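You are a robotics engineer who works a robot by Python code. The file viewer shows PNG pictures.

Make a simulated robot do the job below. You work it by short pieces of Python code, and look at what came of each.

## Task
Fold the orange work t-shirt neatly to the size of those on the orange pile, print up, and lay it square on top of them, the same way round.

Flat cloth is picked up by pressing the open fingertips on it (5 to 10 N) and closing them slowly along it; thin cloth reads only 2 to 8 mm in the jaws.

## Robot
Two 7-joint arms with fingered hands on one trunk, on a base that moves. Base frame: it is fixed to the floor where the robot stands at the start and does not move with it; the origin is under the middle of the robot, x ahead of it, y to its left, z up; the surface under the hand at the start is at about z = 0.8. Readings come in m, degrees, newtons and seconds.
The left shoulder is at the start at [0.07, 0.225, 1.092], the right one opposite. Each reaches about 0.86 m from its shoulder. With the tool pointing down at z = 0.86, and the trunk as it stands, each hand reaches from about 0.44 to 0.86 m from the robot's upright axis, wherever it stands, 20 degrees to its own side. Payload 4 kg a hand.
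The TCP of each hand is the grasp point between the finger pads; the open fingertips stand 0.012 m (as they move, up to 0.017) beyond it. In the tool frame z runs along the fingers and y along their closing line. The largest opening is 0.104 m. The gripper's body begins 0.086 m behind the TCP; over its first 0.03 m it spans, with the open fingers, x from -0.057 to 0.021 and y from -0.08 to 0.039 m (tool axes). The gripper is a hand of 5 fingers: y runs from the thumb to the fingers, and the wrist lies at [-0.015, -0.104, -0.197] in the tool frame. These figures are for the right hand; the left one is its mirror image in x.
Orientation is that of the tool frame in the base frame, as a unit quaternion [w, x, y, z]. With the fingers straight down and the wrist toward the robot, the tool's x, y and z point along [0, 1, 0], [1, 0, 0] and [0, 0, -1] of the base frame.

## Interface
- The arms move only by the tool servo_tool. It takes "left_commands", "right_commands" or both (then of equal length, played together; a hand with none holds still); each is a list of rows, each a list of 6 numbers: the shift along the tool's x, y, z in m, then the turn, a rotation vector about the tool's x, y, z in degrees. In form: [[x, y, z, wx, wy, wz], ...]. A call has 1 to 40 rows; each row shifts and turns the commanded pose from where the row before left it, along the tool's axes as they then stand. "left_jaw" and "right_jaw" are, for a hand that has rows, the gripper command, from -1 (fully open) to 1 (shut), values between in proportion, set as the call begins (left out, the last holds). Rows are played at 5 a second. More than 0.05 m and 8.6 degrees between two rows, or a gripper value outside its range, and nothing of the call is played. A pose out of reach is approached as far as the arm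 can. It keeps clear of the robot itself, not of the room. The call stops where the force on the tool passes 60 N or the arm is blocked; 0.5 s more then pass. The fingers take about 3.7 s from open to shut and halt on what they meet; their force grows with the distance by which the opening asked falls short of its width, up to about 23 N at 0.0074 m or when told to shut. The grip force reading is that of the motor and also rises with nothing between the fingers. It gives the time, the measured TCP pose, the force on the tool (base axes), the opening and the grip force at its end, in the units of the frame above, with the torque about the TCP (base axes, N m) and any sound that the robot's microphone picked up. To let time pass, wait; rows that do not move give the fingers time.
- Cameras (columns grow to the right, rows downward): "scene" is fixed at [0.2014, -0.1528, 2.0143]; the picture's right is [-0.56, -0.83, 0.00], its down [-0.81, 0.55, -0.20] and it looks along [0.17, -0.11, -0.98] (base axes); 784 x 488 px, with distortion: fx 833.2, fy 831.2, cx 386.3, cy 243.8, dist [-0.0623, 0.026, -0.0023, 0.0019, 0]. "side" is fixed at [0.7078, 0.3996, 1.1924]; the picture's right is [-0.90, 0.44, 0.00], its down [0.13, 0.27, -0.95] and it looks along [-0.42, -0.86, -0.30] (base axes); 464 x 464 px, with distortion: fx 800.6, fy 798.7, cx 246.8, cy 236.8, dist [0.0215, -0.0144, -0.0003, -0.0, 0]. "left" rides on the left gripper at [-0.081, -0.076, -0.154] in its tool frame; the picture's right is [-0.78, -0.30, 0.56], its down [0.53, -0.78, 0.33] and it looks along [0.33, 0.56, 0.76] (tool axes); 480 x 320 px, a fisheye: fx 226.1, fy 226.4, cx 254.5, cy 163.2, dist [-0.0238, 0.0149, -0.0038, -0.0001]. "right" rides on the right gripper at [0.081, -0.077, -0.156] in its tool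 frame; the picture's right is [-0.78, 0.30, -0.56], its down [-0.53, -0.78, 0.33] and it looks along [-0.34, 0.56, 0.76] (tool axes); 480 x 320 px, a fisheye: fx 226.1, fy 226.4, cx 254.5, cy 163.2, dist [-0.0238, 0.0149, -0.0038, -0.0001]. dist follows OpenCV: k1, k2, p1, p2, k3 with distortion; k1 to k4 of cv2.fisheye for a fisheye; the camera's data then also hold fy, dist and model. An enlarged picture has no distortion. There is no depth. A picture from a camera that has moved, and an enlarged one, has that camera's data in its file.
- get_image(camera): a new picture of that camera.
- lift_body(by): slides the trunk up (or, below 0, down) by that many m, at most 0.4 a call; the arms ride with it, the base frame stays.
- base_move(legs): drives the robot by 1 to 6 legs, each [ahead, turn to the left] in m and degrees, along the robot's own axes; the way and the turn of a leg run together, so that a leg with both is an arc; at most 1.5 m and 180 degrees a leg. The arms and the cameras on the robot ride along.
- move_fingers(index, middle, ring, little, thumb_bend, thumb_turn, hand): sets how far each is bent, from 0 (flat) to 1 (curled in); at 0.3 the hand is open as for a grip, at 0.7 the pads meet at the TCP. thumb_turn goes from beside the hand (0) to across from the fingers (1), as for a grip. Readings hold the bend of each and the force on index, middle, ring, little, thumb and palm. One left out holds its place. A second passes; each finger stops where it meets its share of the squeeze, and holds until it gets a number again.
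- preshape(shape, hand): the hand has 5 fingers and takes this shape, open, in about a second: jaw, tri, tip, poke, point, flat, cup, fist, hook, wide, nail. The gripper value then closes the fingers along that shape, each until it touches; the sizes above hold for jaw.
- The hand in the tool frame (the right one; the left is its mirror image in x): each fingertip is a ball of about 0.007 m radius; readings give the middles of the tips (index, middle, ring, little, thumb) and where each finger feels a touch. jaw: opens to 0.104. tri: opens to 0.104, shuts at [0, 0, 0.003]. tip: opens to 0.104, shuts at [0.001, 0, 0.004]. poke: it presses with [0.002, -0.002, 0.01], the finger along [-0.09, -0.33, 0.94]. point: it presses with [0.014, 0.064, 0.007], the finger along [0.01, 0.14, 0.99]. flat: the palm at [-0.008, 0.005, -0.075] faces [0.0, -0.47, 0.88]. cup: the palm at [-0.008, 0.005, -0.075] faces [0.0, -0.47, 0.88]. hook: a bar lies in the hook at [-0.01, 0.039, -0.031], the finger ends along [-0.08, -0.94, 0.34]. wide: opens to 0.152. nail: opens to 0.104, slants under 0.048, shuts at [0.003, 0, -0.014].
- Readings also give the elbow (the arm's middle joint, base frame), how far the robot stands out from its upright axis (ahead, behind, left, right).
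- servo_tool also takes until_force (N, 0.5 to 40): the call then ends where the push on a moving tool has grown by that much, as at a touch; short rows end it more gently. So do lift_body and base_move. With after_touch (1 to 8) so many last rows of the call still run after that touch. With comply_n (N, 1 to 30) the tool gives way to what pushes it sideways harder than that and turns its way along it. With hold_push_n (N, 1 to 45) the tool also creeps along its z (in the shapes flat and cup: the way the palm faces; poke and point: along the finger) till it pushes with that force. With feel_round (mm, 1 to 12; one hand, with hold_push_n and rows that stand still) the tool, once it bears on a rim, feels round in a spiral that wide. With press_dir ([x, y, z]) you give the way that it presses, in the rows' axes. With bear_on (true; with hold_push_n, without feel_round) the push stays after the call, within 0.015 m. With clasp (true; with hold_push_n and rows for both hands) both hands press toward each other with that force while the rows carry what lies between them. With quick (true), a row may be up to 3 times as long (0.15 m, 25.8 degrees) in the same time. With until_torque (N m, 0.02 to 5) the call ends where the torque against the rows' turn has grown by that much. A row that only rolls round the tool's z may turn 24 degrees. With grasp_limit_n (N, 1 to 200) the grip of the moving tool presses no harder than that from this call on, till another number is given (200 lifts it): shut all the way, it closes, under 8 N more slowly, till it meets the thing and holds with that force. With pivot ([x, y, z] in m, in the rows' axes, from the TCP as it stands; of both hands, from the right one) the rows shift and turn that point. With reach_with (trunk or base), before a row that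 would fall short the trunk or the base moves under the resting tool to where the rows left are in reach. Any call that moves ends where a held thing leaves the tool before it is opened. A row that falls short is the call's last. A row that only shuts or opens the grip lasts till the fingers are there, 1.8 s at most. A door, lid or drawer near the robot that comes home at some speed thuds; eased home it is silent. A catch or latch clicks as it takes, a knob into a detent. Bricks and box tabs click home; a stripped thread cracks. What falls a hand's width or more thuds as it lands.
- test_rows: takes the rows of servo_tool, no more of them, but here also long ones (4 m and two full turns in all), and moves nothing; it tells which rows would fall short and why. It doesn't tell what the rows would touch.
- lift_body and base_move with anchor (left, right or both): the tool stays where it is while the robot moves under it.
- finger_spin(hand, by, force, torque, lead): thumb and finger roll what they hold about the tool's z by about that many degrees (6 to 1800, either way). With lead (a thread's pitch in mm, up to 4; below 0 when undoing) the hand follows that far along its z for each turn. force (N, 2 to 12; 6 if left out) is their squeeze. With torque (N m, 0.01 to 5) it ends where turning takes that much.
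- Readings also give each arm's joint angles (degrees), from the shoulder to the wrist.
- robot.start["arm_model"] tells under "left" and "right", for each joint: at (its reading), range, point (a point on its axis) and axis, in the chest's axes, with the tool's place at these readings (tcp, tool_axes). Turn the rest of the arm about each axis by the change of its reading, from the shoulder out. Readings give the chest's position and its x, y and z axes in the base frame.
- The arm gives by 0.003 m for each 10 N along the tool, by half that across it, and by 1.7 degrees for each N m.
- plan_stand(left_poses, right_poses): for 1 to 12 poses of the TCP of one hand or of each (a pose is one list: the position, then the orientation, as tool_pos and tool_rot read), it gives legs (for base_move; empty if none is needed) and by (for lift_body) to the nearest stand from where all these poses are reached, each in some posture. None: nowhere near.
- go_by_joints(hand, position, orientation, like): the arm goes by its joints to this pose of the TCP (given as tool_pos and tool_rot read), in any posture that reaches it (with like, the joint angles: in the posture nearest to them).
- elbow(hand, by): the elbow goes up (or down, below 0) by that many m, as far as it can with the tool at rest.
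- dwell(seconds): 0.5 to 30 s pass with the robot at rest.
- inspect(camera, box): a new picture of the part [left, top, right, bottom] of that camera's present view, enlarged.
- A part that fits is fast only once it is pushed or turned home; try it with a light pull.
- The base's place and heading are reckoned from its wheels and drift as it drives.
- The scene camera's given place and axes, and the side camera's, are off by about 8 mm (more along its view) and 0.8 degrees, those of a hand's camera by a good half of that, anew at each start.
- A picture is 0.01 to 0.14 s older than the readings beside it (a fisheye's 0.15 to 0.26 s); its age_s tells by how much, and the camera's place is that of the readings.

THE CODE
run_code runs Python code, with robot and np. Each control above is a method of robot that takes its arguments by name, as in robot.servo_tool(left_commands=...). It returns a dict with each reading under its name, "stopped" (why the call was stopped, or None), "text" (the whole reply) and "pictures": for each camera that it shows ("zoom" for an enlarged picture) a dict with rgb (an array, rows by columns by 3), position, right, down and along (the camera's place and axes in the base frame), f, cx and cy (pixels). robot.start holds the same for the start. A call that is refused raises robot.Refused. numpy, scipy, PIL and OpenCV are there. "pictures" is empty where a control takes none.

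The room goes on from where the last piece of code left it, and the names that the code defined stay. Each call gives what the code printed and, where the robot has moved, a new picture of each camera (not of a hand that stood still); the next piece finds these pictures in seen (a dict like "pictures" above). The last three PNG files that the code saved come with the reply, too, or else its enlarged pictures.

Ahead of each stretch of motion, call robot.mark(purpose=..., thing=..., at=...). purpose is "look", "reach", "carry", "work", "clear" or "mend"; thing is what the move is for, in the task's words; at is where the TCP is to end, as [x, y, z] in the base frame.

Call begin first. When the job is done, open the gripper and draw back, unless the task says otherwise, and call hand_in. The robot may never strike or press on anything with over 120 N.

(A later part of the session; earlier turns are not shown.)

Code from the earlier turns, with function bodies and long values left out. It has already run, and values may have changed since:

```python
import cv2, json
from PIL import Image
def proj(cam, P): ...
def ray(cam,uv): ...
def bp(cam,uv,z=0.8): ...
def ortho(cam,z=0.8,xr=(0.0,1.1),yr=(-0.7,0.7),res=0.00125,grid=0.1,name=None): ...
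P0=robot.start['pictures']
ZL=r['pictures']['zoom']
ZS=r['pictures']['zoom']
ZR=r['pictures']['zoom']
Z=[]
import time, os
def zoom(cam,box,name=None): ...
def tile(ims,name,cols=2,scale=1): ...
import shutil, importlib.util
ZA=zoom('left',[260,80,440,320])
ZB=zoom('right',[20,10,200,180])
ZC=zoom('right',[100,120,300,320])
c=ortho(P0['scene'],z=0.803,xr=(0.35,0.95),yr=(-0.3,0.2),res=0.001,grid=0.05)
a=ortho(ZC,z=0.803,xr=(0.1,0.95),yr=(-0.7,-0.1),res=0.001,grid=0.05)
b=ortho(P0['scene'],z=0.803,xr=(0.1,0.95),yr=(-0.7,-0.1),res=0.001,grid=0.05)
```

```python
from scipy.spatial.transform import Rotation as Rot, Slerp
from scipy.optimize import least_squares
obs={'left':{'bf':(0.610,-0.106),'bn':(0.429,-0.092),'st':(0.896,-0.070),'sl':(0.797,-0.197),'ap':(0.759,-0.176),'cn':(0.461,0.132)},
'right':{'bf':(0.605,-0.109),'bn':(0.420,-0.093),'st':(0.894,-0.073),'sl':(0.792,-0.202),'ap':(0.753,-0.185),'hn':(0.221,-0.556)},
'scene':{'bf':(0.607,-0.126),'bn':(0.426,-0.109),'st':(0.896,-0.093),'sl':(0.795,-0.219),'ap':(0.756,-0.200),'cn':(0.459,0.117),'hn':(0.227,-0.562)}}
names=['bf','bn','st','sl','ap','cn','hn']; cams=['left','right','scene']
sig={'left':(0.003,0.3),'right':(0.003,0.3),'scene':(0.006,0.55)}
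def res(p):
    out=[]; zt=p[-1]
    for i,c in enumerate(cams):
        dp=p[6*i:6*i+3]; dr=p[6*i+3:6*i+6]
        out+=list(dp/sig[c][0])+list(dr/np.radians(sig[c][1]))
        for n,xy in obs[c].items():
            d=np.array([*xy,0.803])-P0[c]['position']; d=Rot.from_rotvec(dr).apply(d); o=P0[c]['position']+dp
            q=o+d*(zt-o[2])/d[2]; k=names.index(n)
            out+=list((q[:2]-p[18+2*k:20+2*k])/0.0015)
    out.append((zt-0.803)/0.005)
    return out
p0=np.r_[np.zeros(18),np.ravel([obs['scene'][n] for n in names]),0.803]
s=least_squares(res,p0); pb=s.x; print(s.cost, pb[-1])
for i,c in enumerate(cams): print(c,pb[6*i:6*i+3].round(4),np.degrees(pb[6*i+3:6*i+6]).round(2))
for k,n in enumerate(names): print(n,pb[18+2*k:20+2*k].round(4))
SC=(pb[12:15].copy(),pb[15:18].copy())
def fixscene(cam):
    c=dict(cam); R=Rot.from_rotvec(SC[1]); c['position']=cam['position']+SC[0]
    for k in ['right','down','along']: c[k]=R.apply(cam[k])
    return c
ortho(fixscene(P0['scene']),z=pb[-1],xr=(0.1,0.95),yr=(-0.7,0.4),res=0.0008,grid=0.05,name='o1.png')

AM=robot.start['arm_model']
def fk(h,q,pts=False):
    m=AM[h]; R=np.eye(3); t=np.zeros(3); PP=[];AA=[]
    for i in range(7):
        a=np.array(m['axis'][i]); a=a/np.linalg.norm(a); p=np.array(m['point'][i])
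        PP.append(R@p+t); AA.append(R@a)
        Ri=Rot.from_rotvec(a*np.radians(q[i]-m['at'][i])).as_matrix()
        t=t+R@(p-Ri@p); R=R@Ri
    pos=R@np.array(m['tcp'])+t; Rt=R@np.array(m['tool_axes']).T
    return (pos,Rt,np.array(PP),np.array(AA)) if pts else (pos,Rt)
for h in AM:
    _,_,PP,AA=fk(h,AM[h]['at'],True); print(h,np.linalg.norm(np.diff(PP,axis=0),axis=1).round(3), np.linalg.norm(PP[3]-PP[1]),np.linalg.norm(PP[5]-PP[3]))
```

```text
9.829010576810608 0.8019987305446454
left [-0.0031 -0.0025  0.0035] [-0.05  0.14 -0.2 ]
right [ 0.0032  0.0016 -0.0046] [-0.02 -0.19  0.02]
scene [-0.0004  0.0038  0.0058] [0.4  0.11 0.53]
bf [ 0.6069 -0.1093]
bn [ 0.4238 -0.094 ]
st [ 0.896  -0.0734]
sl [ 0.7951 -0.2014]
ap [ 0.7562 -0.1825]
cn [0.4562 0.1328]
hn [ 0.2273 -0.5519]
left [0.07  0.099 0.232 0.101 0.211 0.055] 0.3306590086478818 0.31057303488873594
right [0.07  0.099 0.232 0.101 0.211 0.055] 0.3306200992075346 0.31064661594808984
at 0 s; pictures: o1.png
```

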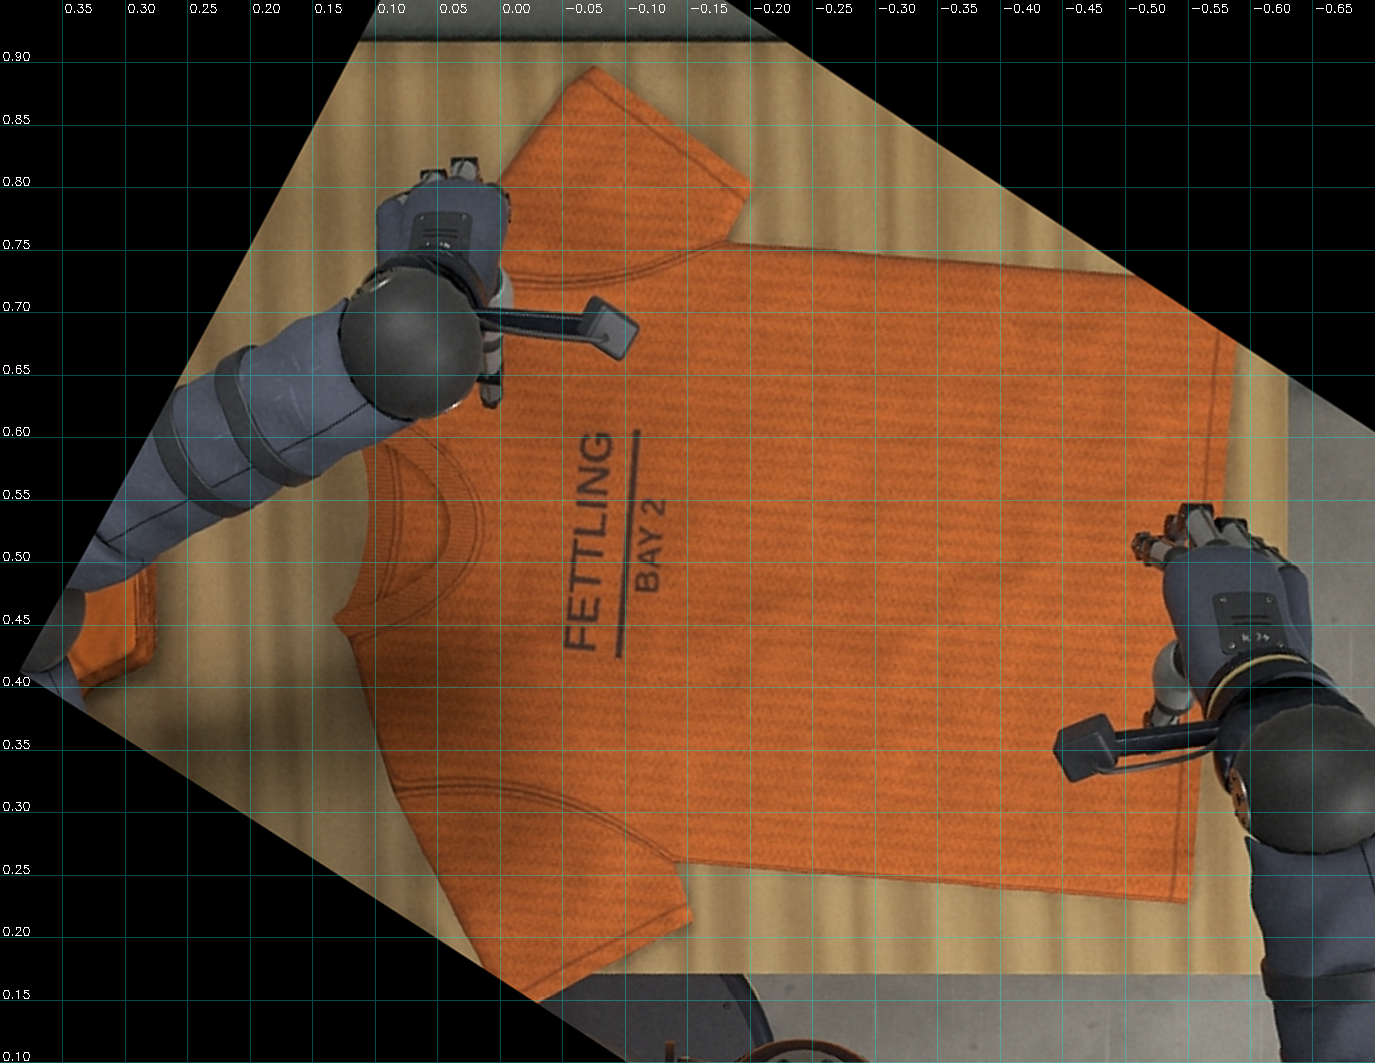

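```python
R0=np.array([[0,1,0],[1,0,0],[0,0,-1.]]).T
def ori(yaw=0,tilt=0,roll=0):
    # tilt>0: fingers point ahead (along the hand's heading)
    return Rot.from_euler('z',yaw,degrees=True).as_matrix()@Rot.from_euler('y',-tilt,degrees=True).as_matrix()@Rot.from_euler('x',roll,degrees=True).as_matrix()@R0
def q2R(q): return Rot.from_quat([q[1],q[2],q[3],q[0]]).as_matrix()
def R2q(R):
    q=Rot.from_matrix(R).as_quat(); return [float(q[3]),float(q[0]),float(q[1]),float(q[2])]
ST={k:v for k,v in robot.start.items()}
def upd(r):
    ST.update({k:v for k,v in r.items() if k!='pictures'}); return r
def pose(h): return np.array(ST[h+'_tool_pos'],float), q2R(ST[h+'_tool_rot'])
def rows_of(start,poses):
    p,R=start; out=[]
    for pn,Rn in poses:
        out.append([float(x) for x in np.r_[R.T@(np.asarray(pn)-p),np.degrees(Rot.from_matrix(R.T@Rn).as_rotvec())]]); p,R=np.asarray(pn),Rn
    return out
def brief(r):
    print('t',r.get('time_s'),'stopped',r.get('stopped'))
    for h in ['left','right']:
        if h+'_tool_pos' in r:
            R=q2R(r[h+'_tool_rot']); e=Rot.from_matrix(R@R0.T).as_euler('ZYX',degrees=True)
            print(h,r[h+'_tool_pos'],'yaw,tilt,roll',np.round([e[0],-e[1],e[2]],1),'F',r[h+'_ft_force'],'w',r[h+'_grip_width'],'gf',r[h+'_finger_force'],r[h+'_finger forces'],'q',r[h+'_joint angles'],'elb',r[h+'_elbow'])
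    print('base',r.get('robot x, y, heading'),'chest',r.get('chest position'))
def ik(h,p,R,chest=(0,0,1.0915,0),q0=None,w=0.003):
    Rc=Rot.from_euler('z',chest[3],degrees=True).as_matrix(); pl=Rc.T@(np.asarray(p)-np.array(chest[:3])); Rl=Rc.T@R
    rg=np.array(AM[h]['range']); lo,hi=rg[:,0]+2,rg[:,1]-2; mid=(lo+hi)/2; sp=(hi-lo)/2
    q0=np.clip(np.array(AM[h]['at'] if q0 is None else q0,float),lo+.1,hi-.1)
    def f(q):
        a,B=fk(h,q); return np.r_[(a-pl)*5,Rot.from_matrix(B@Rl.T).as_rotvec(),w*((q-mid)/sp)**3*5]
    s=least_squares(f,q0,bounds=(lo,hi),x_scale=30,max_nfev=80)
    a,B,PP,_=fk(h,s.x,True)
    return s.x,np.linalg.norm(a-pl),np.degrees(np.linalg.norm(Rot.from_matrix(B@Rl.T).as_rotvec())),Rc@PP[3]+np.array(chest[:3]),np.min(np.minimum(s.x-rg[:,0],rg[:,1]-s.x))
ang=np.radians(4.8); U=np.array([np.sin(ang),np.cos(ang),0]); V=np.array([np.cos(ang),-np.sin(ang),0]); H0=np.array([0.475,-0.573,0])
def sp(s,t,z): return H0+s*U+t*V+np.array([0,0,z])
SS={'left':0.64,'right':0.03}
key=[(0.139,0.815,0),(-0.11,1.08,10),(0.139,0.825,-20),(-0.139,0.815,0),(0.10,1.07,0),(-0.139,0.825,30)]
for cz in [1.0915,1.19,1.27]:
    print('chest',cz)
    for h in SS:
        q=None
        for t,z,tl in key:
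            q,ep,er,el,mg=ik(h,sp(SS[h],t,z),ori(-4.8,tl),(0,0,cz,0),q)
            print(' ',h,t,z,tl,'err %.3f %.1f margin %.0f'%(ep,er,mg),q.round(0),el.round(2))
r=robot.test_rows(left_commands=rows_of(pose('left'),[(sp(SS['left'],t,z),ori(-4.8,tl)) for t,z,tl in key]),right_commands=rows_of(pose('right'),[(sp(SS['right'],t,z),ori(-4.8,tl)) for t,z,tl in key]))
print(r['text'])
```

```text
chest 1.0915
  left 0.139 0.815 0 err 0.000 0.0 margin 44 [ 75.  21. -80.  78.  45. -69.  57.] [0.38 0.32 1.01]
  left -0.11 1.08 10 err 0.000 0.0 margin 12 [129.  38. -91. 132.  81. -86.  91.] [0.28 0.41 1.26]
  left 0.139 0.825 -20 err 0.000 0.0 margin 33 [ 83.  10. -85.  53.  72. -76.  39.] [0.4  0.27 1.05]
  left -0.139 0.815 0 err 0.000 0.0 margin 5 [  83.   36. -103.  139.   37.  -90.  102.] [0.35 0.4  1.06]
  left 0.1 1.07 0 err 0.000 0.0 margin 36 [111.  23. -90.  82.  78. -79.  56.] [0.36 0.34 1.2 ]
  left -0.139 0.825 30 err 0.012 2.0 margin 2 [ -1.  22. -52. 142. -40. -80.  46.] [0.08 0.33 0.78]
  right 0.139 0.815 0 err 0.000 0.0 margin 60 [ 53.  64. -47.  65.  73. -55.  -0.] [ 0.2  -0.52  1.01]
  right -0.11 1.08 10 err 0.000 0.0 margin 31 [ 86. 113. -56. 113.  98. -70.   8.] [-0.04 -0.53  1.11]
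  right 0.139 0.825 -20 err 0.000 0.0 margin 35 [ 77.  50. -67.  37.  78. -74. -11.] [ 0.29 -0.47  1.05]
  right -0.139 0.815 0 err 0.000 0.0 margin 25 [ 43. 117. -77. 119.  81. -18.  19.] [-0.02 -0.53  1.19]
  right 0.1 1.07 0 err 0.000 0.0 margin 34 [103.  70. -74.  69.  82. -81.   3.] [ 0.2  -0.53  1.13]
  right -0.139 0.825 30 err 0.000 0.0 margin 23 [ 18. 119. -84. 121. 101.  45.  -6.] [ 0.03 -0.52  1.23]
chest 1.19
  left 0.139 0.815 0 err 0.000 0.0 margin 40 [ 61.  17. -73.  70.  32. -62.  53.] [0.35 0.3  1.04]
  left -0.11 1.08 10 err 0.000 0.0 margin 4 [ 117.   36. -100.  140.   63.  -86.  102.] [0.32 0.4  1.31]
  left 0.139 0.825 -20 err 0.000 0.0 margin 30 [ 72.   7. -79.  45.  61. -69.  36.] [0.38 0.24 1.09]
  left -0.139 0.815 0 err 0.000 0.0 margin 14 [ 41.  37. -80. 130.  11. -91.  79.] [0.25 0.41 0.99]
  left 0.1 1.07 0 err 0.000 0.0 margin 39 [ 99.  25. -90.  89.  66. -76.  62.] [0.37 0.35 1.24]
  left -0.139 0.825 30 err 0.000 0.0 margin 13 [ -8.  28. -52. 131. -45. -64.  62.] [0.04 0.37 0.89]
  right 0.139 0.815 0 err 0.000 0.0 margin 55 [ 40.  55. -35.  57.  67. -48.  -7.] [ 0.21 -0.49  1.05]
  right -0.11 1.08 10 err 0.000 0.0 margin 25 [ 90. 119. -77. 119.  91. -54.   7.] [-0.07 -0.52  1.2 ]
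  right 0.139 0.825 -20 err 0.000 0.0 margin 22 [ 66.  42. -51.  24.  69. -66. -19.] [ 0.31 -0.43  1.1 ]
  right -0.139 0.815 0 err 0.000 0.0 margin 33 [-18. 114. -48. 111. 124.  17. -14.] [ 0.12 -0.53  1.3 ]
  right 0.1 1.07 0 err 0.000 0.0 margin 31 [-35. 113.  26.  76. 109. -47.   3.] [ 0.16 -0.52  1.29]
  right -0.139 0.825 30 err 0.000 0.0 margin 33 [-24.  10.  57. 110.  75. -55. -54.] [-0.05 -0.3   0.89]
chest 1.27
  left 0.139 0.815 0 err 0.000 0.0 margin 35 [ 53.  12. -71.  59.  26. -53.  51.] [0.34 0.28 1.08]
  left -0.11 1.08 10 err 0.000 0.0 margin 2 [ 101.   35. -104.  142.   44.  -90.  106.] [0.35 0.4  1.32]
  left 0.139 0.825 -20 err 0.000 0.0 margin 22 [ 65.  -1. -75.  29.  56. -60.  28.] [0.37 0.2  1.13]
  left -0.139 0.815 0 err 0.000 0.0 margin 25 [ 11.  29. -57. 119.  -6. -79.  58.] [0.14 0.37 0.98]
  left 0.1 1.07 0 err 0.000 0.0 margin 41 [ 88.  26. -87.  91.  55. -74.  64.] [0.38 0.35 1.26]
  left -0.139 0.825 30 err 0.000 0.0 margin 28 [ -7.  29. -56. 116. -54. -57.  77.] [0.05 0.37 0.98]
  right 0.139 0.815 0 err 0.000 0.0 margin 40 [ 38.  45. -27.  42.  65. -42. -20.] [ 0.23 -0.45  1.09]
  right -0.11 1.08 10 err 0.000 0.0 margin 23 [-26.  47.  60. 121.  67. -80.  -4.] [-0.02 -0.48  1.08]
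  right 0.139 0.825 -20 err 0.008 2.3 margin 6 [ 62.  33. -32.   8.  54. -55. -29.] [ 0.33 -0.4   1.15]
  right -0.139 0.815 0 err 0.096 30.6 margin 2 [ 31.  50.  39.   4.  55. -80. -82.] [ 0.19 -0.49  1.11]
  right 0.1 1.07 0 err 0.000 0.0 margin 52 [ 54.  73. -43.  78.  75. -63.   5.] [ 0.17 -0.54  1.22]
  right -0.139 0.825 30 err 0.000 0.0 margin 47 [ -4.  89. -72.  97. 101.  54. -11.] [ 0.07 -0.55  1.24]
left hand would fall short: row 6 (row 6: joint 4 at its end (1 is at the shoulder); short by 0.049 m and 4.0 degrees; the last pose is in reach with the trunk moved by 0.05 m; with reach_with the robot looks for a place from which the rows are in reach)
left fingertips at the last pose, as now bent (base frame): [[0.441, 0.066, 0.852], [0.444, 0.083, 0.851], [0.444, 0.1, 0.855], [0.433, 0.116, 0.87], [0.34, 0.081, 0.794]]
right fingertips at the last pose, as now bent (base frame): [[0.391, -0.53, 0.852], [0.391, -0.547, 0.851], [0.387, -0.563, 0.855], [0.375, -0.577, 0.87], [0.289, -0.527, 0.794]]
at 0 s; pictures: scene, side
```

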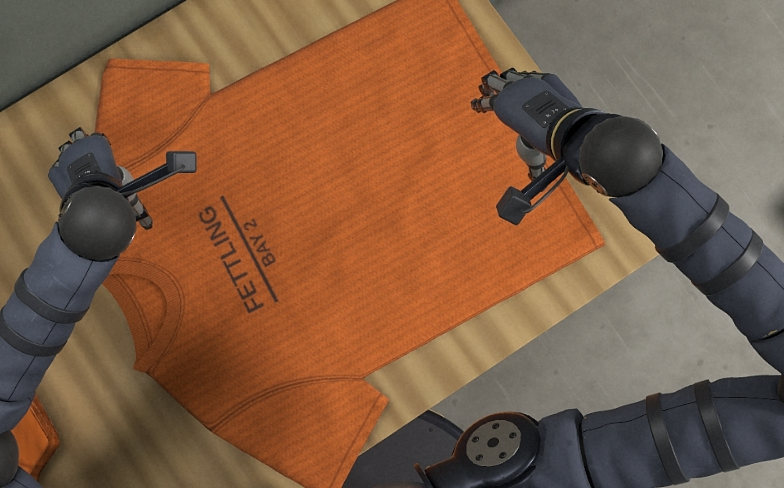

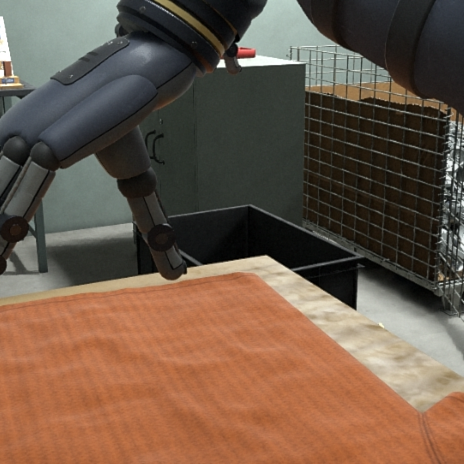

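```python
from scipy.interpolate import PchipInterpolator, CubicSpline
def ease(n):
    t=np.arange(1,n+1)/n; return 0.5-0.5*np.cos(np.pi*t)
def bez(ctrl,u):
    from math import comb
    ctrl=np.array(ctrl,float); n=len(ctrl)-1
    return sum(comb(n,i)*np.outer((1-u)**(n-i)*u**i,ctrl[i]) for i in range(n+1))
def path(start,ctrl,Rend,n,u=None):
    u=ease(n) if u is None else u
    ps=bez([start[0]]+list(ctrl),u); Rs=Slerp([0,1],Rot.from_matrix([start[1],Rend]))(np.clip(u,0,1)).as_matrix()
    return list(zip(ps,Rs))
def chk(rows):
    a=np.array(rows); return np.linalg.norm(a[:,:3],axis=1).max().round(4),np.linalg.norm(a[:,3:],axis=1).max().round(1)
def go(PL=None,PR=None,test=False,starts=None,**kw):
    a={}
    for h,P in (('left',PL),('right',PR)):
        if P is not None: a[h+'_commands']=rows_of(starts[h] if starts else pose(h),P)
    if test:
        print({k:chk(v) for k,v in a.items()}); print(robot.test_rows(**a)['text']); return
    r=upd(robot.servo_tool(**a,**kw)); brief(r); return r
def jaw(w): return float(np.clip(1-w/0.052,-1,1))
TF=0.139
G={h:sp(SS[h],TF,0.842) for h in SS}; print(G)
PP={h:path(pose(h),[G[h]+[0,0,0.12],G[h]],ori(-4.8),16) for h in SS}
go(PP['left'],PP['right'],test=True)
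robot.mark(purpose='reach',thing='orange work t-shirt, far fold line at shoulder and hem',at=[float(x) for x in sp(SS['left'],TF,0.818)])
r=go(PP['left'],PP['right'],left_jaw=jaw(0.055),right_jaw=jaw(0.055))
print(r['left_fingertips'],r['right_fingertips'])
```

```text
{'left': array([0.66706633, 0.05312421, 0.842     ]), 'right': array([ 0.61602284, -0.55473643,  0.842     ])}
{'left_commands': (np.float64(0.0212), np.float64(0.5)), 'right_commands': (np.float64(0.0417), np.float64(0.5))}
every row is in reach
left fingertips at the last pose, as now bent (base frame): [[0.724, 0.043, 0.839], [0.726, 0.059, 0.838], [0.729, 0.076, 0.842], [0.727, 0.091, 0.861], [0.608, 0.058, 0.84]]
right fingertips at the last pose, as now bent (base frame): [[0.674, -0.553, 0.839], [0.674, -0.57, 0.838], [0.672, -0.587, 0.842], [0.669, -0.602, 0.861], [0.557, -0.55, 0.84]]
t 3.6 stopped None
left [0.6666, 0.0532, 0.8419] yaw,tilt,roll [-4.5 -0.   0. ] F [-0.8, 1.2, 1.0] w 0.0544 gf 0.0 [0.0, 0.1, 0.0, 0.1, 0.0, 0.0] q [74.2, 20.4, -74.9, 79.4, 44.1, -73.5, 54.4] elb [0.375, 0.322, 1.011]
right [0.6162, -0.5547, 0.8415] yaw,tilt,roll [-4.5 -0.   0.2] F [1.8, 0.2, 0.8] w 0.0544 gf 0.0 [0.1, 0.1, 0.0, 0.0, 0.1, 0.0] q [-61.4, 119.8, 29.6, 66.5, 123.2, -28.5, -6.1] elb [0.23, -0.506, 1.16]
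base [-0.002, -0.001, -0.2] chest [0.0002, -0.0002, 1.0921]
[[-0.0059, 0.0354, 0.0037], [0.0105, 0.035, 0.0038], [0.0269, 0.0347, -0.0009], [0.0434, 0.0368, -0.0135], [0.0001, -0.035, 0.0031]] [[0.0062, 0.0344, 0.005], [-0.0115, 0.035, 0.0037], [-0.0275, 0.0352, 0.0007], [-0.0437, 0.0366, -0.0113], [-0.0006, -0.0353, 0.0036]]
at 4 s; pictures: scene, right, left, side
```

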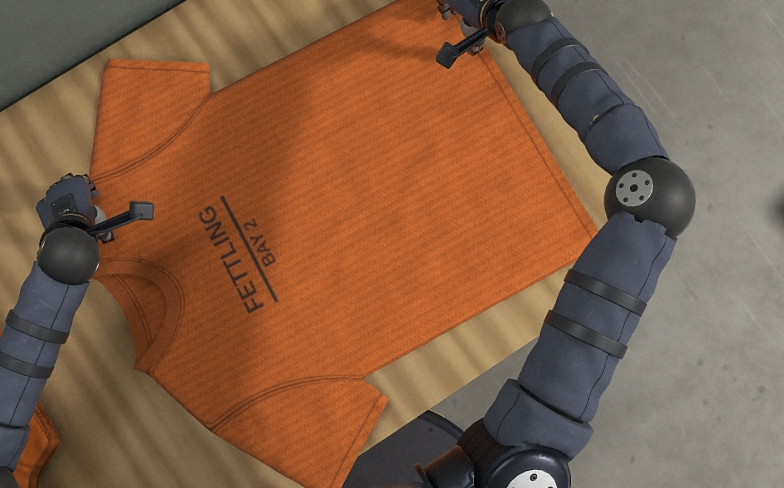

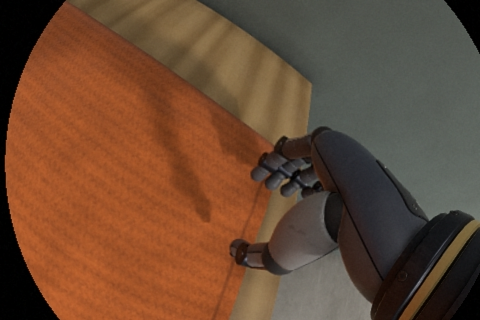

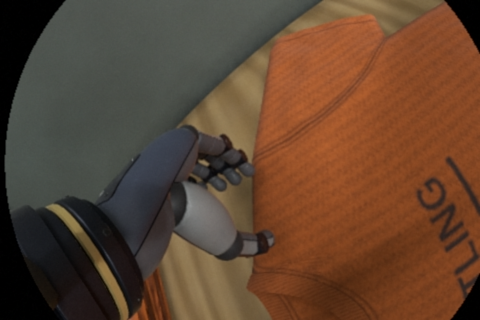

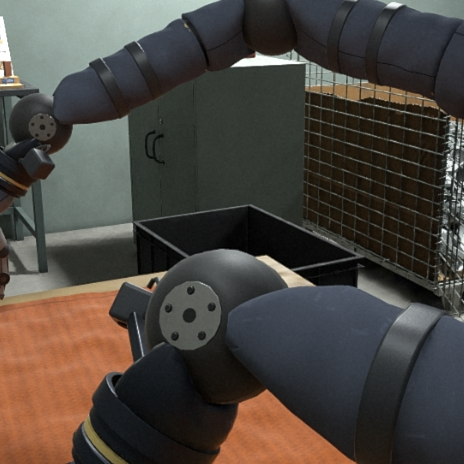

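```python
def tips(h):
    p,R=pose(h); return p+np.array(ST[h+'_fingertips'])@R.T
def ortho_mark(cam,z,xr,yr,res,pts,grid=0.05):
    im=ortho(cam,z=z,xr=xr,yr=yr,res=res,grid=grid)
    for p in pts: cv2.circle(im,(int(round((yr[1]-p[1])/res)),int(round((xr[1]-p[0])/res))),4,(0,255,0),1)
    return im
a=ortho_mark(seen['left'],0.802,(0.5,0.9),(-0.2,0.2),0.0007,tips('left'))
b=ortho_mark(seen['right'],0.802,(0.45,0.85),(-0.7,-0.3),0.0007,tips('right'))
tile([a,b],'o1.png')
# test the whole fold path from here
def foldkeys(h,ks): return [(sp(SS[h],t,z),ori(-4.8,tl)) for t,z,tl in ks]
ks=[(0.139,0.812,0),(0.11,0.88,0),(0.02,0.98,0),(-0.11,1.07,0),(0.0,0.95,-10),(0.139,0.825,-20)]
go(foldkeys('left',ks),foldkeys('right',ks),test=True)
```

```text
{'left_commands': (np.float64(0.1869), np.float64(10.0)), 'right_commands': (np.float64(0.1869), np.float64(10.0))}
right hand would fall short: row 6 (row 6: joint 1 at its end (1 is at the shoulder); short by 0.019 m and 1.0 degrees; another posture of the arm reaches the last pose; with reach_with the robot looks for a place from which the rows are in reach)
left fingertips at the last pose, as now bent (base frame): [[0.698, 0.045, 0.809], [0.7, 0.061, 0.809], [0.702, 0.077, 0.813], [0.71, 0.093, 0.825], [0.633, 0.056, 0.834]]
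right fingertips at the last pose, as now bent (base frame): [[0.647, -0.551, 0.81], [0.646, -0.568, 0.81], [0.646, -0.584, 0.814], [0.65, -0.601, 0.824], [0.582, -0.551, 0.835]]
at 4 s; pictures: scene, side, o1.png
```

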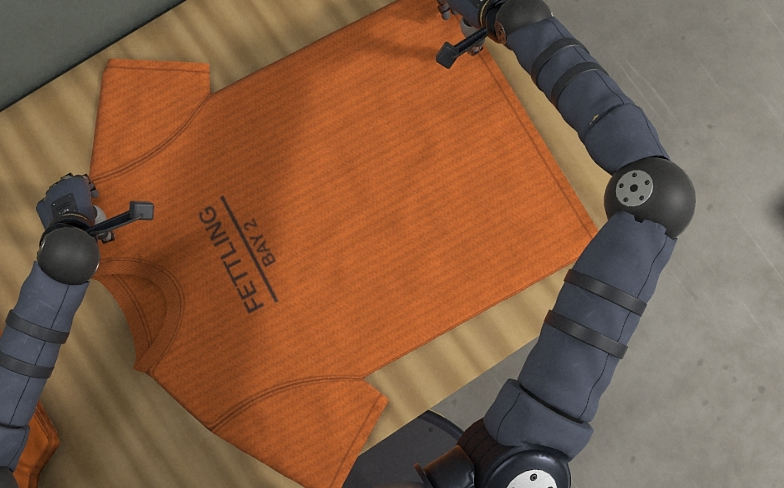

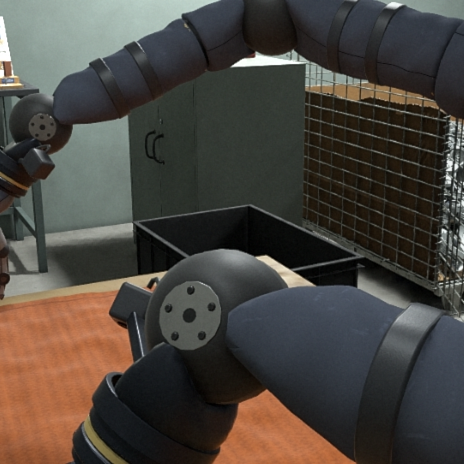

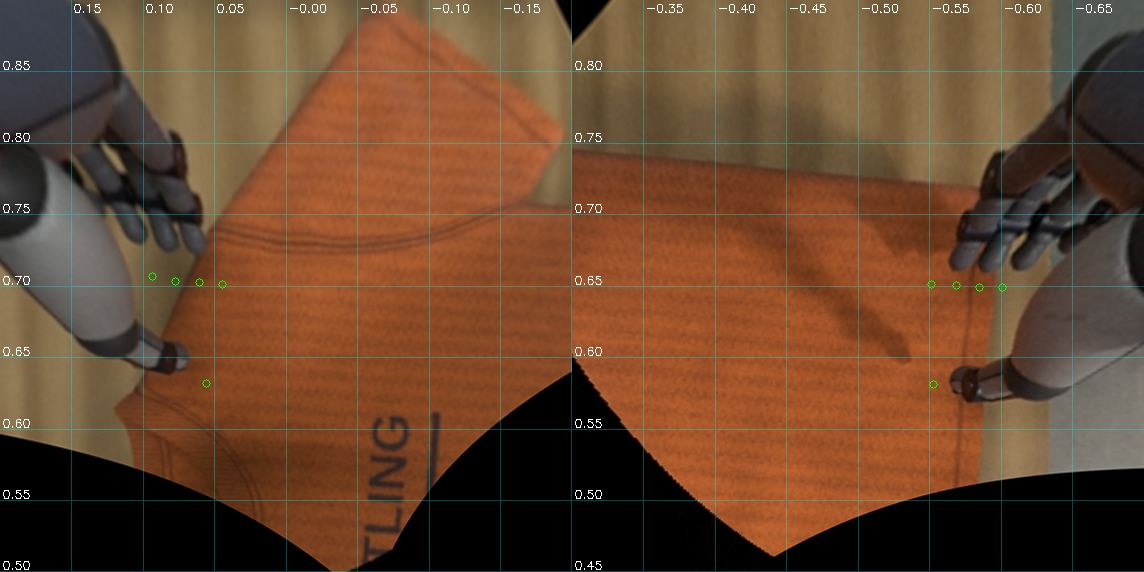

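```python
PP={h:path(pose(h),[sp(SS[h],TF,0.820)],ori(-4.8),3) for h in SS}
r=go(PP['left'],PP['right'])
still=lambda n:[[0.]*6]*n
r=upd(robot.servo_tool(left_commands=still(7),right_commands=still(7),hold_push_n=7)); brief(r); print(r['text'])
```

```text
t 4.6 stopped None
left [0.6674, 0.0533, 0.8199] yaw,tilt,roll [-4.9 -0.   0. ] F [-0.6, 0.3, 1.9] w 0.0544 gf 0.0 [0.0, 0.0, 0.1, 0.0, 0.0, 0.0] q [72.2, 20.3, -75.5, 78.4, 42.7, -71.2, 54.2] elb [0.373, 0.321, 1.0]
right [0.6162, -0.5542, 0.8202] yaw,tilt,roll [-4.9 -0.1  0.1] F [0.9, -0.7, -0.4] w 0.0544 gf 0.0 [0.0, 0.1, 0.0, 0.1, 0.0, 0.0] q [-64.9, 120.2, 30.3, 65.9, 123.7, -25.9, -5.9] elb [0.236, -0.505, 1.151]
base [-0.002, -0.001, -0.2] chest [0.0002, -0.0002, 1.0921]
t 6.6 stopped None
left [0.6667, 0.0537, 0.8132] yaw,tilt,roll [-4.9  0.3 -0.1] F [-1.1, 0.2, 6.2] w 0.0544 gf 0.0 [0.0, 0.0, 0.1, 0.0, 0.1, 0.0] q [71.4, 20.2, -75.7, 78.2, 41.8, -70.3, 54.5] elb [0.371, 0.321, 0.996]
right [0.6169, -0.5545, 0.8142] yaw,tilt,roll [-5.1  0.1  0.1] F [2.0, -0.9, 7.5] w 0.0558 gf 0.1 [0.0, 0.0, 0.1, 0.1, 0.0, 0.1] q [-66.7, 120.4, 31.3, 65.1, 124.3, -25.2, -6.5] elb [0.239, -0.504, 1.146]
base [-0.002, -0.001, -0.2] chest [-0.0011, 0.0005, 1.0922]
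time_s: 6.6
left_tool_pos: [0.6667, 0.0537, 0.8132]
left_tool_rot: [0.003, 0.737, 0.676, 0.001]
left_ft_force: [-1.1, 0.2, 6.2]
left_mean force: [-0.67, 0.32, 2.99]
left_moment: [-0.08, 0.09, 0.07]
left_grip_width: 0.0544
left_finger_force: 0.0
left_shape: jaw
left_bend: [0.49, 0.49, 0.49, 0.49, 0.5, 1.0]
left_finger forces: [0.0, 0.0, 0.1, 0.0, 0.1, 0.0]
left_fingertips: [[-0.0059, 0.0354, 0.0037], [0.0105, 0.035, 0.0038], [0.0269, 0.0347, -0.0009], [0.0434, 0.0368, -0.0135], [0.0001, -0.035, 0.0031]]
left_joint angles: [71.4, 20.2, -75.7, 78.2, 41.8, -70.3, 54.5]
left_elbow: [0.371, 0.321, 0.996]
right_tool_pos: [0.6169, -0.5545, 0.8142]
right_tool_rot: [0.0, 0.738, 0.675, 0.001]
right_ft_force: [2.0, -0.9, 7.5]
right_mean force: [1.65, -0.82, 4.37]
right_moment: [-0.11, 0.38, -0.02]
right_grip_width: 0.0558
right_finger_force: 0.1
right_shape: jaw
right_bend: [0.49, 0.49, 0.49, 0.49, 0.47, 1.0]
right_finger forces: [0.0, 0.0, 0.1, 0.1, 0.0, 0.1]
right_fingertips: [[0.0059, 0.0336, 0.0028], [-0.0112, 0.0341, 0.0042], [-0.0275, 0.0352, 0.0007], [-0.0437, 0.0366, -0.0113], [-0.0006, -0.0353, 0.0036]]
right_joint angles: [-66.7, 120.4, 31.3, 65.1, 124.3, -25.2, -6.5]
right_elbow: [0.239, -0.504, 1.146]
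left joints allow a turn about the tool's z of: [90.0, -90.0]
right joints allow a turn about the tool's z of: [70.0, 0.0]
trunk travel left (down, up): [-0.587, 0.353]
robot x, y, heading: [-0.002, -0.001, -0.2]
stands out: [0.74, 0.27, 0.4, 0.62]
chest position: [-0.0011, 0.0005, 1.0922]
chest axes: [[1.0, 0.0001, 0.0012], [-0.0001, 1.0, -0.0006], [-0.0012, 0.0006, 1.0]]
at 7 s; pictures: scene, right, left, side
```

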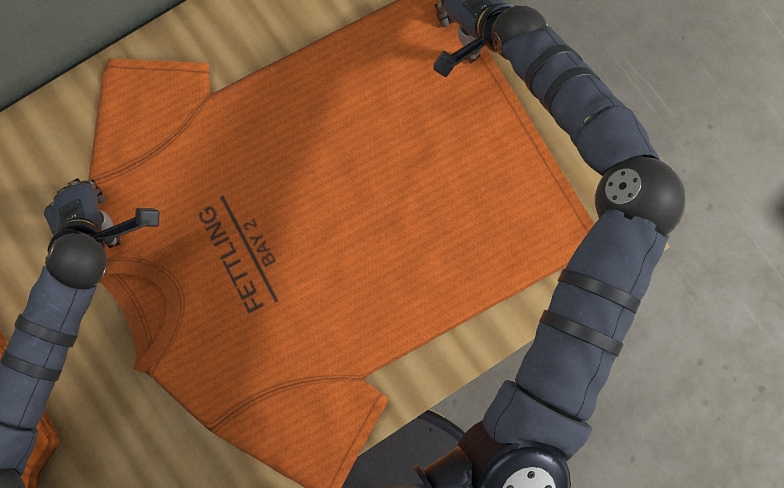

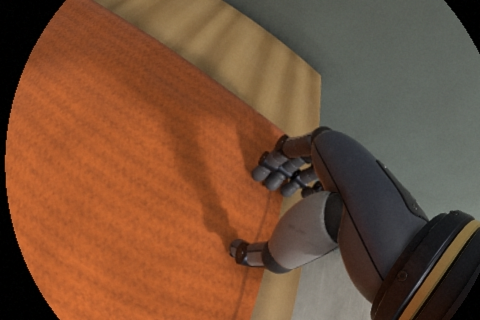

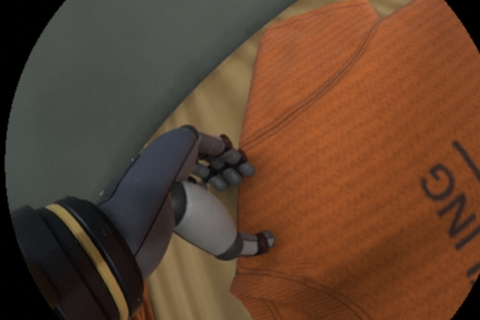

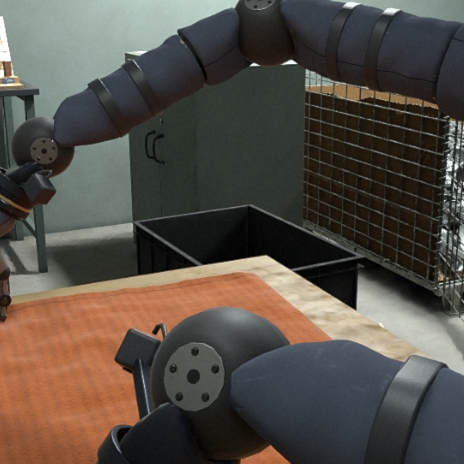

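```python
robot.mark(purpose='work',thing='pinch the orange work t-shirt at the far fold line',at=[float(x) for x in pose('left')[0]])
r=upd(robot.servo_tool(left_commands=still(12),right_commands=still(12),left_jaw=1,right_jaw=1,hold_push_n=7)); brief(r)
print(r['left_fingertips'],r['right_fingertips'])
a=zoom('left',[170,120,330,280]); b=zoom('right',[180,120,340,280]); tile([a['rgb'],b['rgb']],'z1.png')
```

```text
t 11.5 stopped None
left [0.6664, 0.0531, 0.8139] yaw,tilt,roll [-4.9  0.2 -0.1] F [-2.3, 0.3, 7.0] w 0.0 gf 23.2 [0.0, 0.1, 0.1, 0.1, 0.0, 0.1] q [71.4, 20.1, -75.6, 78.0, 42.0, -70.4, 54.4] elb [0.372, 0.32, 0.996]
right [0.6159, -0.554, 0.8147] yaw,tilt,roll [-5.1  0.2  0.1] F [1.2, 0.0, 6.8] w 0.0 gf 23.1 [0.0, 0.0, 0.0, 0.0, 0.0, 0.0] q [-66.4, 120.3, 31.1, 65.4, 124.0, -25.1, -6.3] elb [0.238, -0.505, 1.147]
base [-0.002, -0.001, -0.2] chest [-0.0017, 0.0005, 1.0921]
[[-0.0066, 0.0031, 0.0039], [0.0122, 0.0034, 0.0043], [0.0269, 0.0002, 0.0003], [0.0426, 0.0007, -0.0126], [-0.0004, -0.011, 0.0024]] [[0.007, 0.0018, 0.0039], [-0.0099, 0.0014, 0.0041], [-0.0273, -0.0001, 0.0017], [-0.0429, 0.0005, -0.0115], [-0.0003, -0.0117, 0.0041]]
at 12 s; pictures: scene, right, left, side, z1.png
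```

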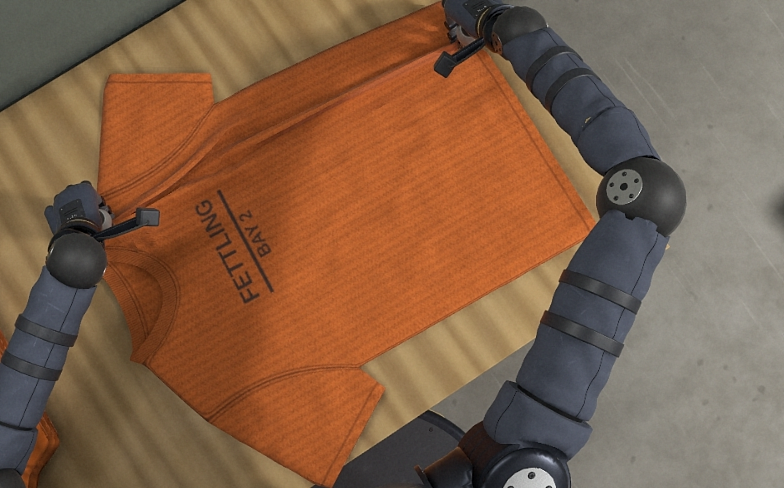

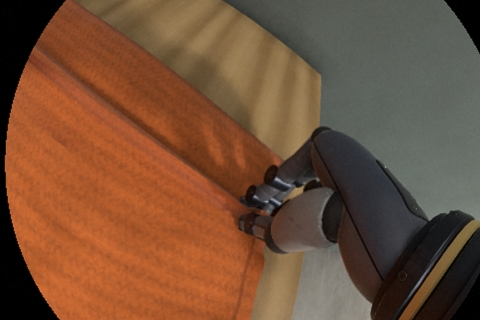

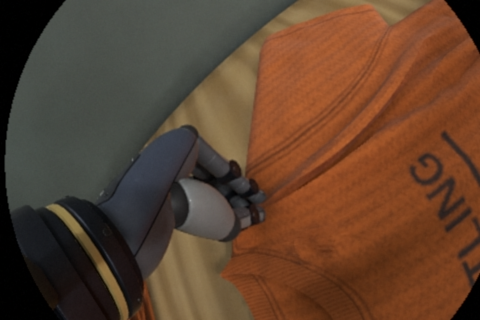

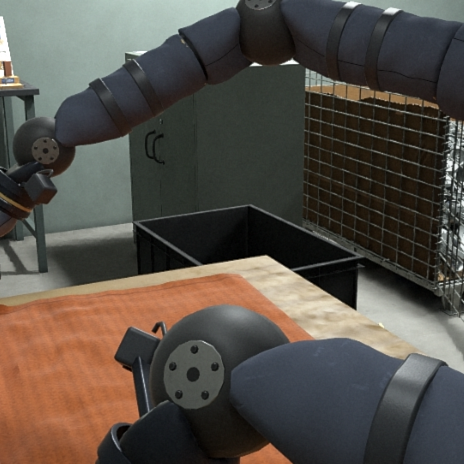

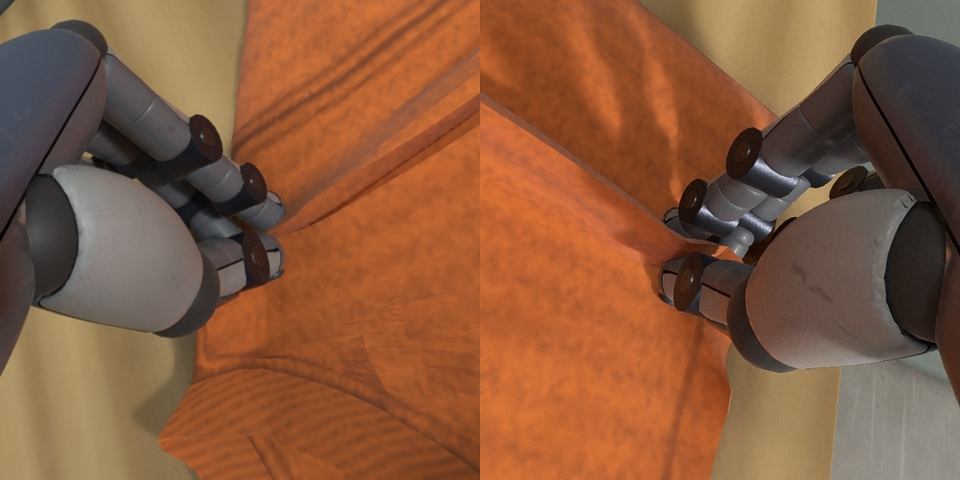

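```python
def keypath(h,ks,n,u=None,start=None,yaw=-4.8):
    # ks: list of (s,t,z,tilt) after the start pose; smooth spline through them
    p,R=pose(h) if start is None else start
    e=Rot.from_matrix(R@R0.T).as_euler('ZYX',degrees=True)
    K=np.array([np.r_[p,-e[1],e[0],e[2]]]+[np.r_[sp(s,t,z),tl,yaw,0] for s,t,z,tl in ks])
    d=np.r_[0,np.cumsum(np.linalg.norm(np.diff(K[:,:3],axis=0),axis=1)+0.001*np.abs(np.diff(K[:,3]))+1e-5)]
    f=PchipInterpolator(d/d[-1],K); u=ease(n) if u is None else u
    return [(k[:3],ori(k[4],k[3],k[5])) for k in f(u)]
S1={'left':0.642,'right':0.028}
PP={h:keypath(h,[(SS[h],0.135,0.83,0),(S1[h],0.085,0.895,0)],8) for h in SS}
go(PP['left'],PP['right'],test=True)
robot.mark(purpose='work',thing='fold the far side of the orange work t-shirt under',at=[float(x) for x in sp(S1['left'],-0.10,1.065)])
r=go(PP['left'],PP['right'])
a=zoom('left',[170,120,330,280]); b=zoom('right',[180,120,340,280]); tile([a['rgb'],b['rgb']],'z1.png')
```

```text
{'left_commands': (np.float64(0.0191), np.float64(0.2)), 'right_commands': (np.float64(0.0189), np.float64(0.3))}
every row is in reach
left fingertips at the last pose, as now bent (base frame): [[0.617, 0.053, 0.887], [0.619, 0.072, 0.887], [0.617, 0.087, 0.89], [0.619, 0.103, 0.903], [0.604, 0.061, 0.888]]
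right fingertips at the last pose, as now bent (base frame): [[0.565, -0.546, 0.885], [0.562, -0.562, 0.885], [0.56, -0.579, 0.889], [0.559, -0.595, 0.902], [0.55, -0.551, 0.885]]
t 13.5 stopped None
left [0.6147, 0.0599, 0.8911] yaw,tilt,roll [-4.9 -0.4  0.2] F [-0.5, -0.8, -0.5] w 0.0 gf 22.9 [0.0, 0.0, 0.0, 0.1, 0.0, 0.0] q [75.8, 25.5, -71.3, 94.2, 46.3, -84.0, 58.2] elb [0.368, 0.35, 1.023]
right [0.5624, -0.5523, 0.889] yaw,tilt,roll [-4.9 -0.1 -0.3] F [2.6, 0.4, -0.8] w 0.0 gf 22.9 [0.0, 0.1, 0.0, 0.0, 0.0, 0.0] q [-37.1, 112.2, 15.6, 81.8, 108.2, -33.5, 5.5] elb [0.164, -0.529, 1.184]
base [-0.002, -0.001, -0.2] chest [0.0002, -0.0001, 1.0921]
at 14 s; pictures: scene, right, left, side, z1.png
```

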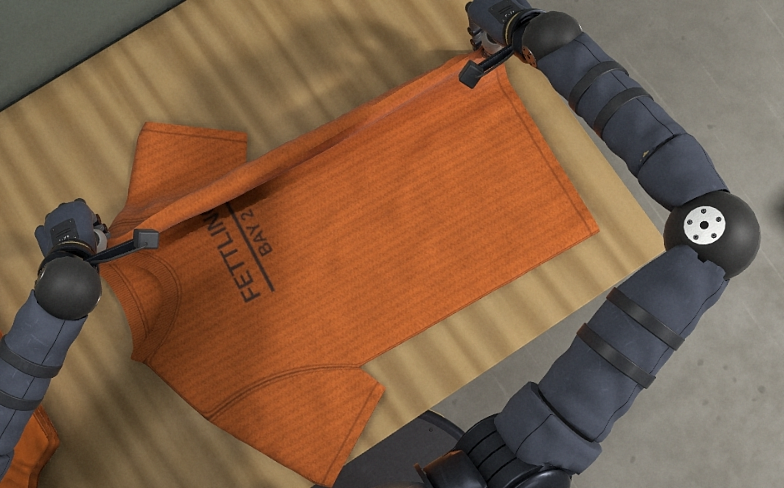

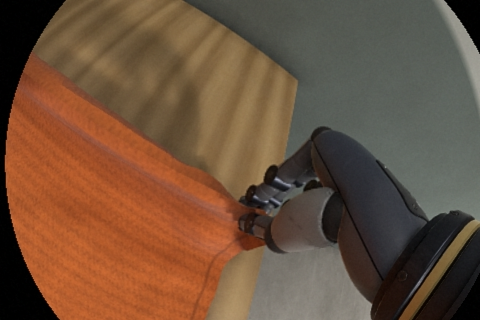

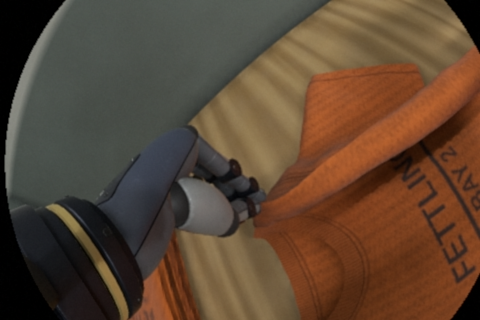

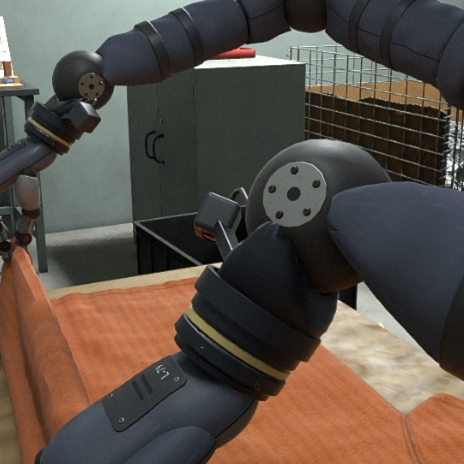

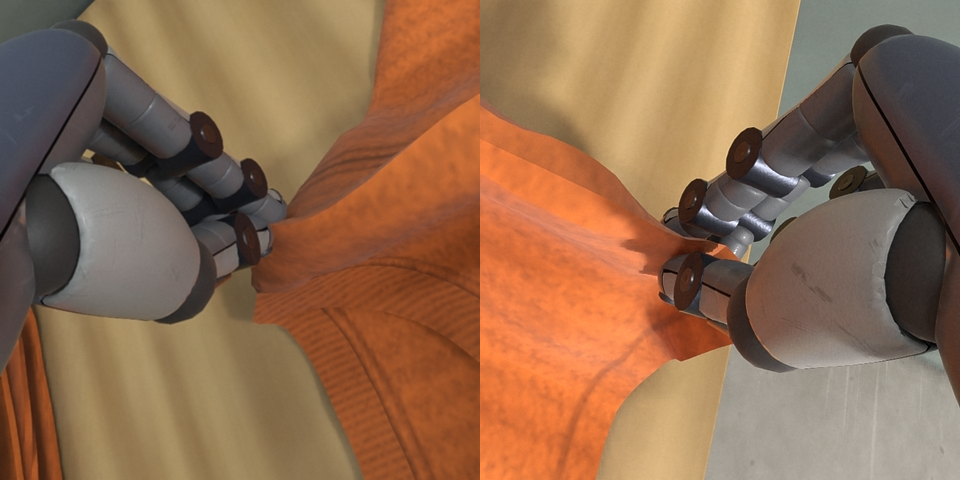

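```python
S1={'left':0.645,'right':0.025}
PP={h:keypath(h,[(S1[h],-0.005,0.985,0),(S1[h],-0.085,1.065,0)],14) for h in SS}
go(PP['left'],PP['right'],test=True)
r=go(PP['left'],PP['right'])
```

```text
{'left_commands': (np.float64(0.0272), np.float64(0.1)), 'right_commands': (np.float64(0.0273), np.float64(0.1))}
every row is in reach
left fingertips at the last pose, as now bent (base frame): [[0.447, 0.07, 1.06], [0.443, 0.087, 1.062], [0.446, 0.104, 1.063], [0.448, 0.12, 1.076], [0.441, 0.079, 1.063]]
right fingertips at the last pose, as now bent (base frame): [[0.395, -0.535, 1.062], [0.392, -0.552, 1.062], [0.39, -0.569, 1.065], [0.39, -0.585, 1.078], [0.381, -0.541, 1.062]]
t 17.2 stopped None
left [0.4437, 0.0769, 1.0643] yaw,tilt,roll [-5.1  0.1 -0.1] F [-0.1, -1.8, -0.4] w 0.0 gf 23.0 [0.0, 0.0, 0.0, 0.1, 0.0, 0.0] q [104.8, 34.9, -70.9, 122.6, 78.0, -101.4, 79.2] elb [0.34, 0.398, 1.17]
right [0.3923, -0.5412, 1.0653] yaw,tilt,roll [-4.5 -0.   0. ] F [3.4, 0.3, -0.4] w 0.0 gf 23.4 [0.0, 0.0, 0.0, 0.0, 0.0, 0.0] q [38.3, 122.1, -31.8, 104.2, 116.1, -56.9, 1.0] elb [-0.02, -0.51, 1.232]
base [-0.002, -0.001, -0.2] chest [0.0001, -0.0002, 1.0911]
at 17 s; pictures: scene, right, left, side
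```

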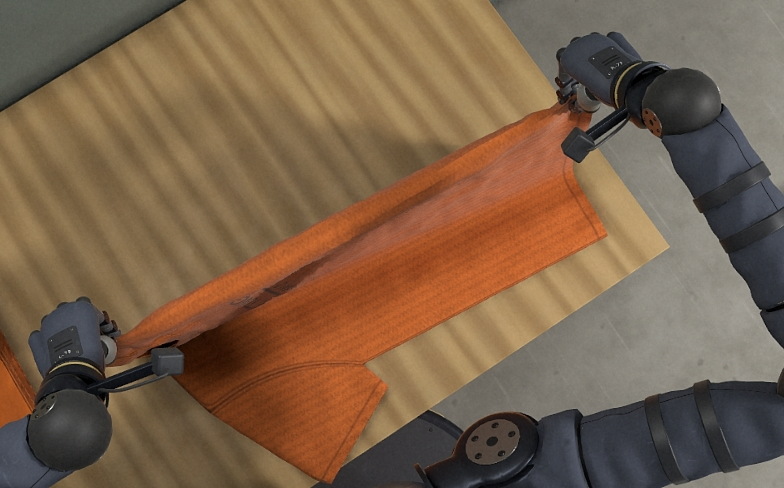

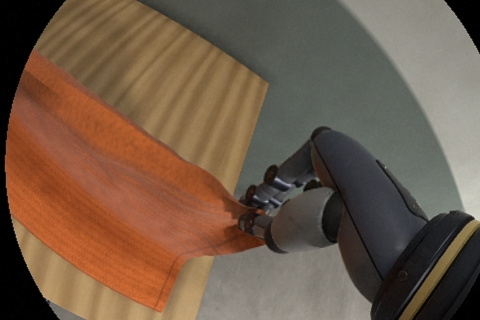

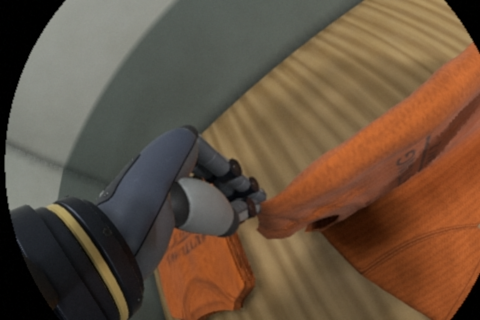

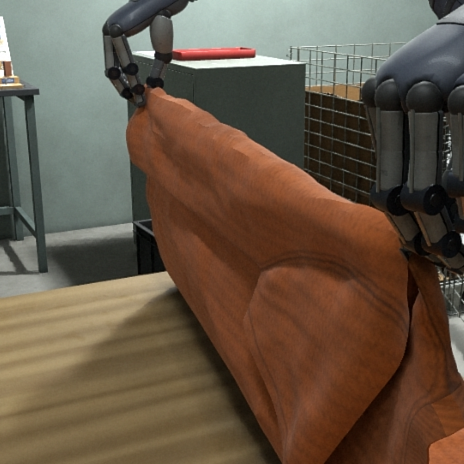

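```python
brief(ST)
S_A=dict(seen) if 'left' in seen else None
a=zoom('side',[180,230,464,464]); ZP=zoom('left',[130,200,290,320]); ZP2=zoom('left',[150,260,270,320]); c=zoom('left',[240,110,480,320])
tile([a['rgb'],ZP['rgb'],ZP2['rgb'],c['rgb']],'z1.png')
ortho(ZP,z=0.848,xr=(0.3,0.8),yr=(0.18,0.68),res=0.0005,grid=0.05,name='o1.png')
```

```text
t 17.2 stopped None
left [0.4437, 0.0769, 1.0643] yaw,tilt,roll [-5.1  0.1 -0.1] F [-0.1, -1.8, -0.4] w 0.0 gf 23.0 [0.0, 0.0, 0.0, 0.1, 0.0, 0.0] q [104.8, 34.9, -70.9, 122.6, 78.0, -101.4, 79.2] elb [0.34, 0.398, 1.17]
right [0.3923, -0.5412, 1.0653] yaw,tilt,roll [-4.5 -0.   0. ] F [3.4, 0.3, -0.4] w 0.0 gf 23.4 [0.0, 0.0, 0.0, 0.0, 0.0, 0.0] q [38.3, 122.1, -31.8, 104.2, 116.1, -56.9, 1.0] elb [-0.02, -0.51, 1.232]
base [-0.002, -0.001, -0.2] chest [0.0001, -0.0002, 1.0911]
at 18 s; pictures: z1.png, o1.png
```

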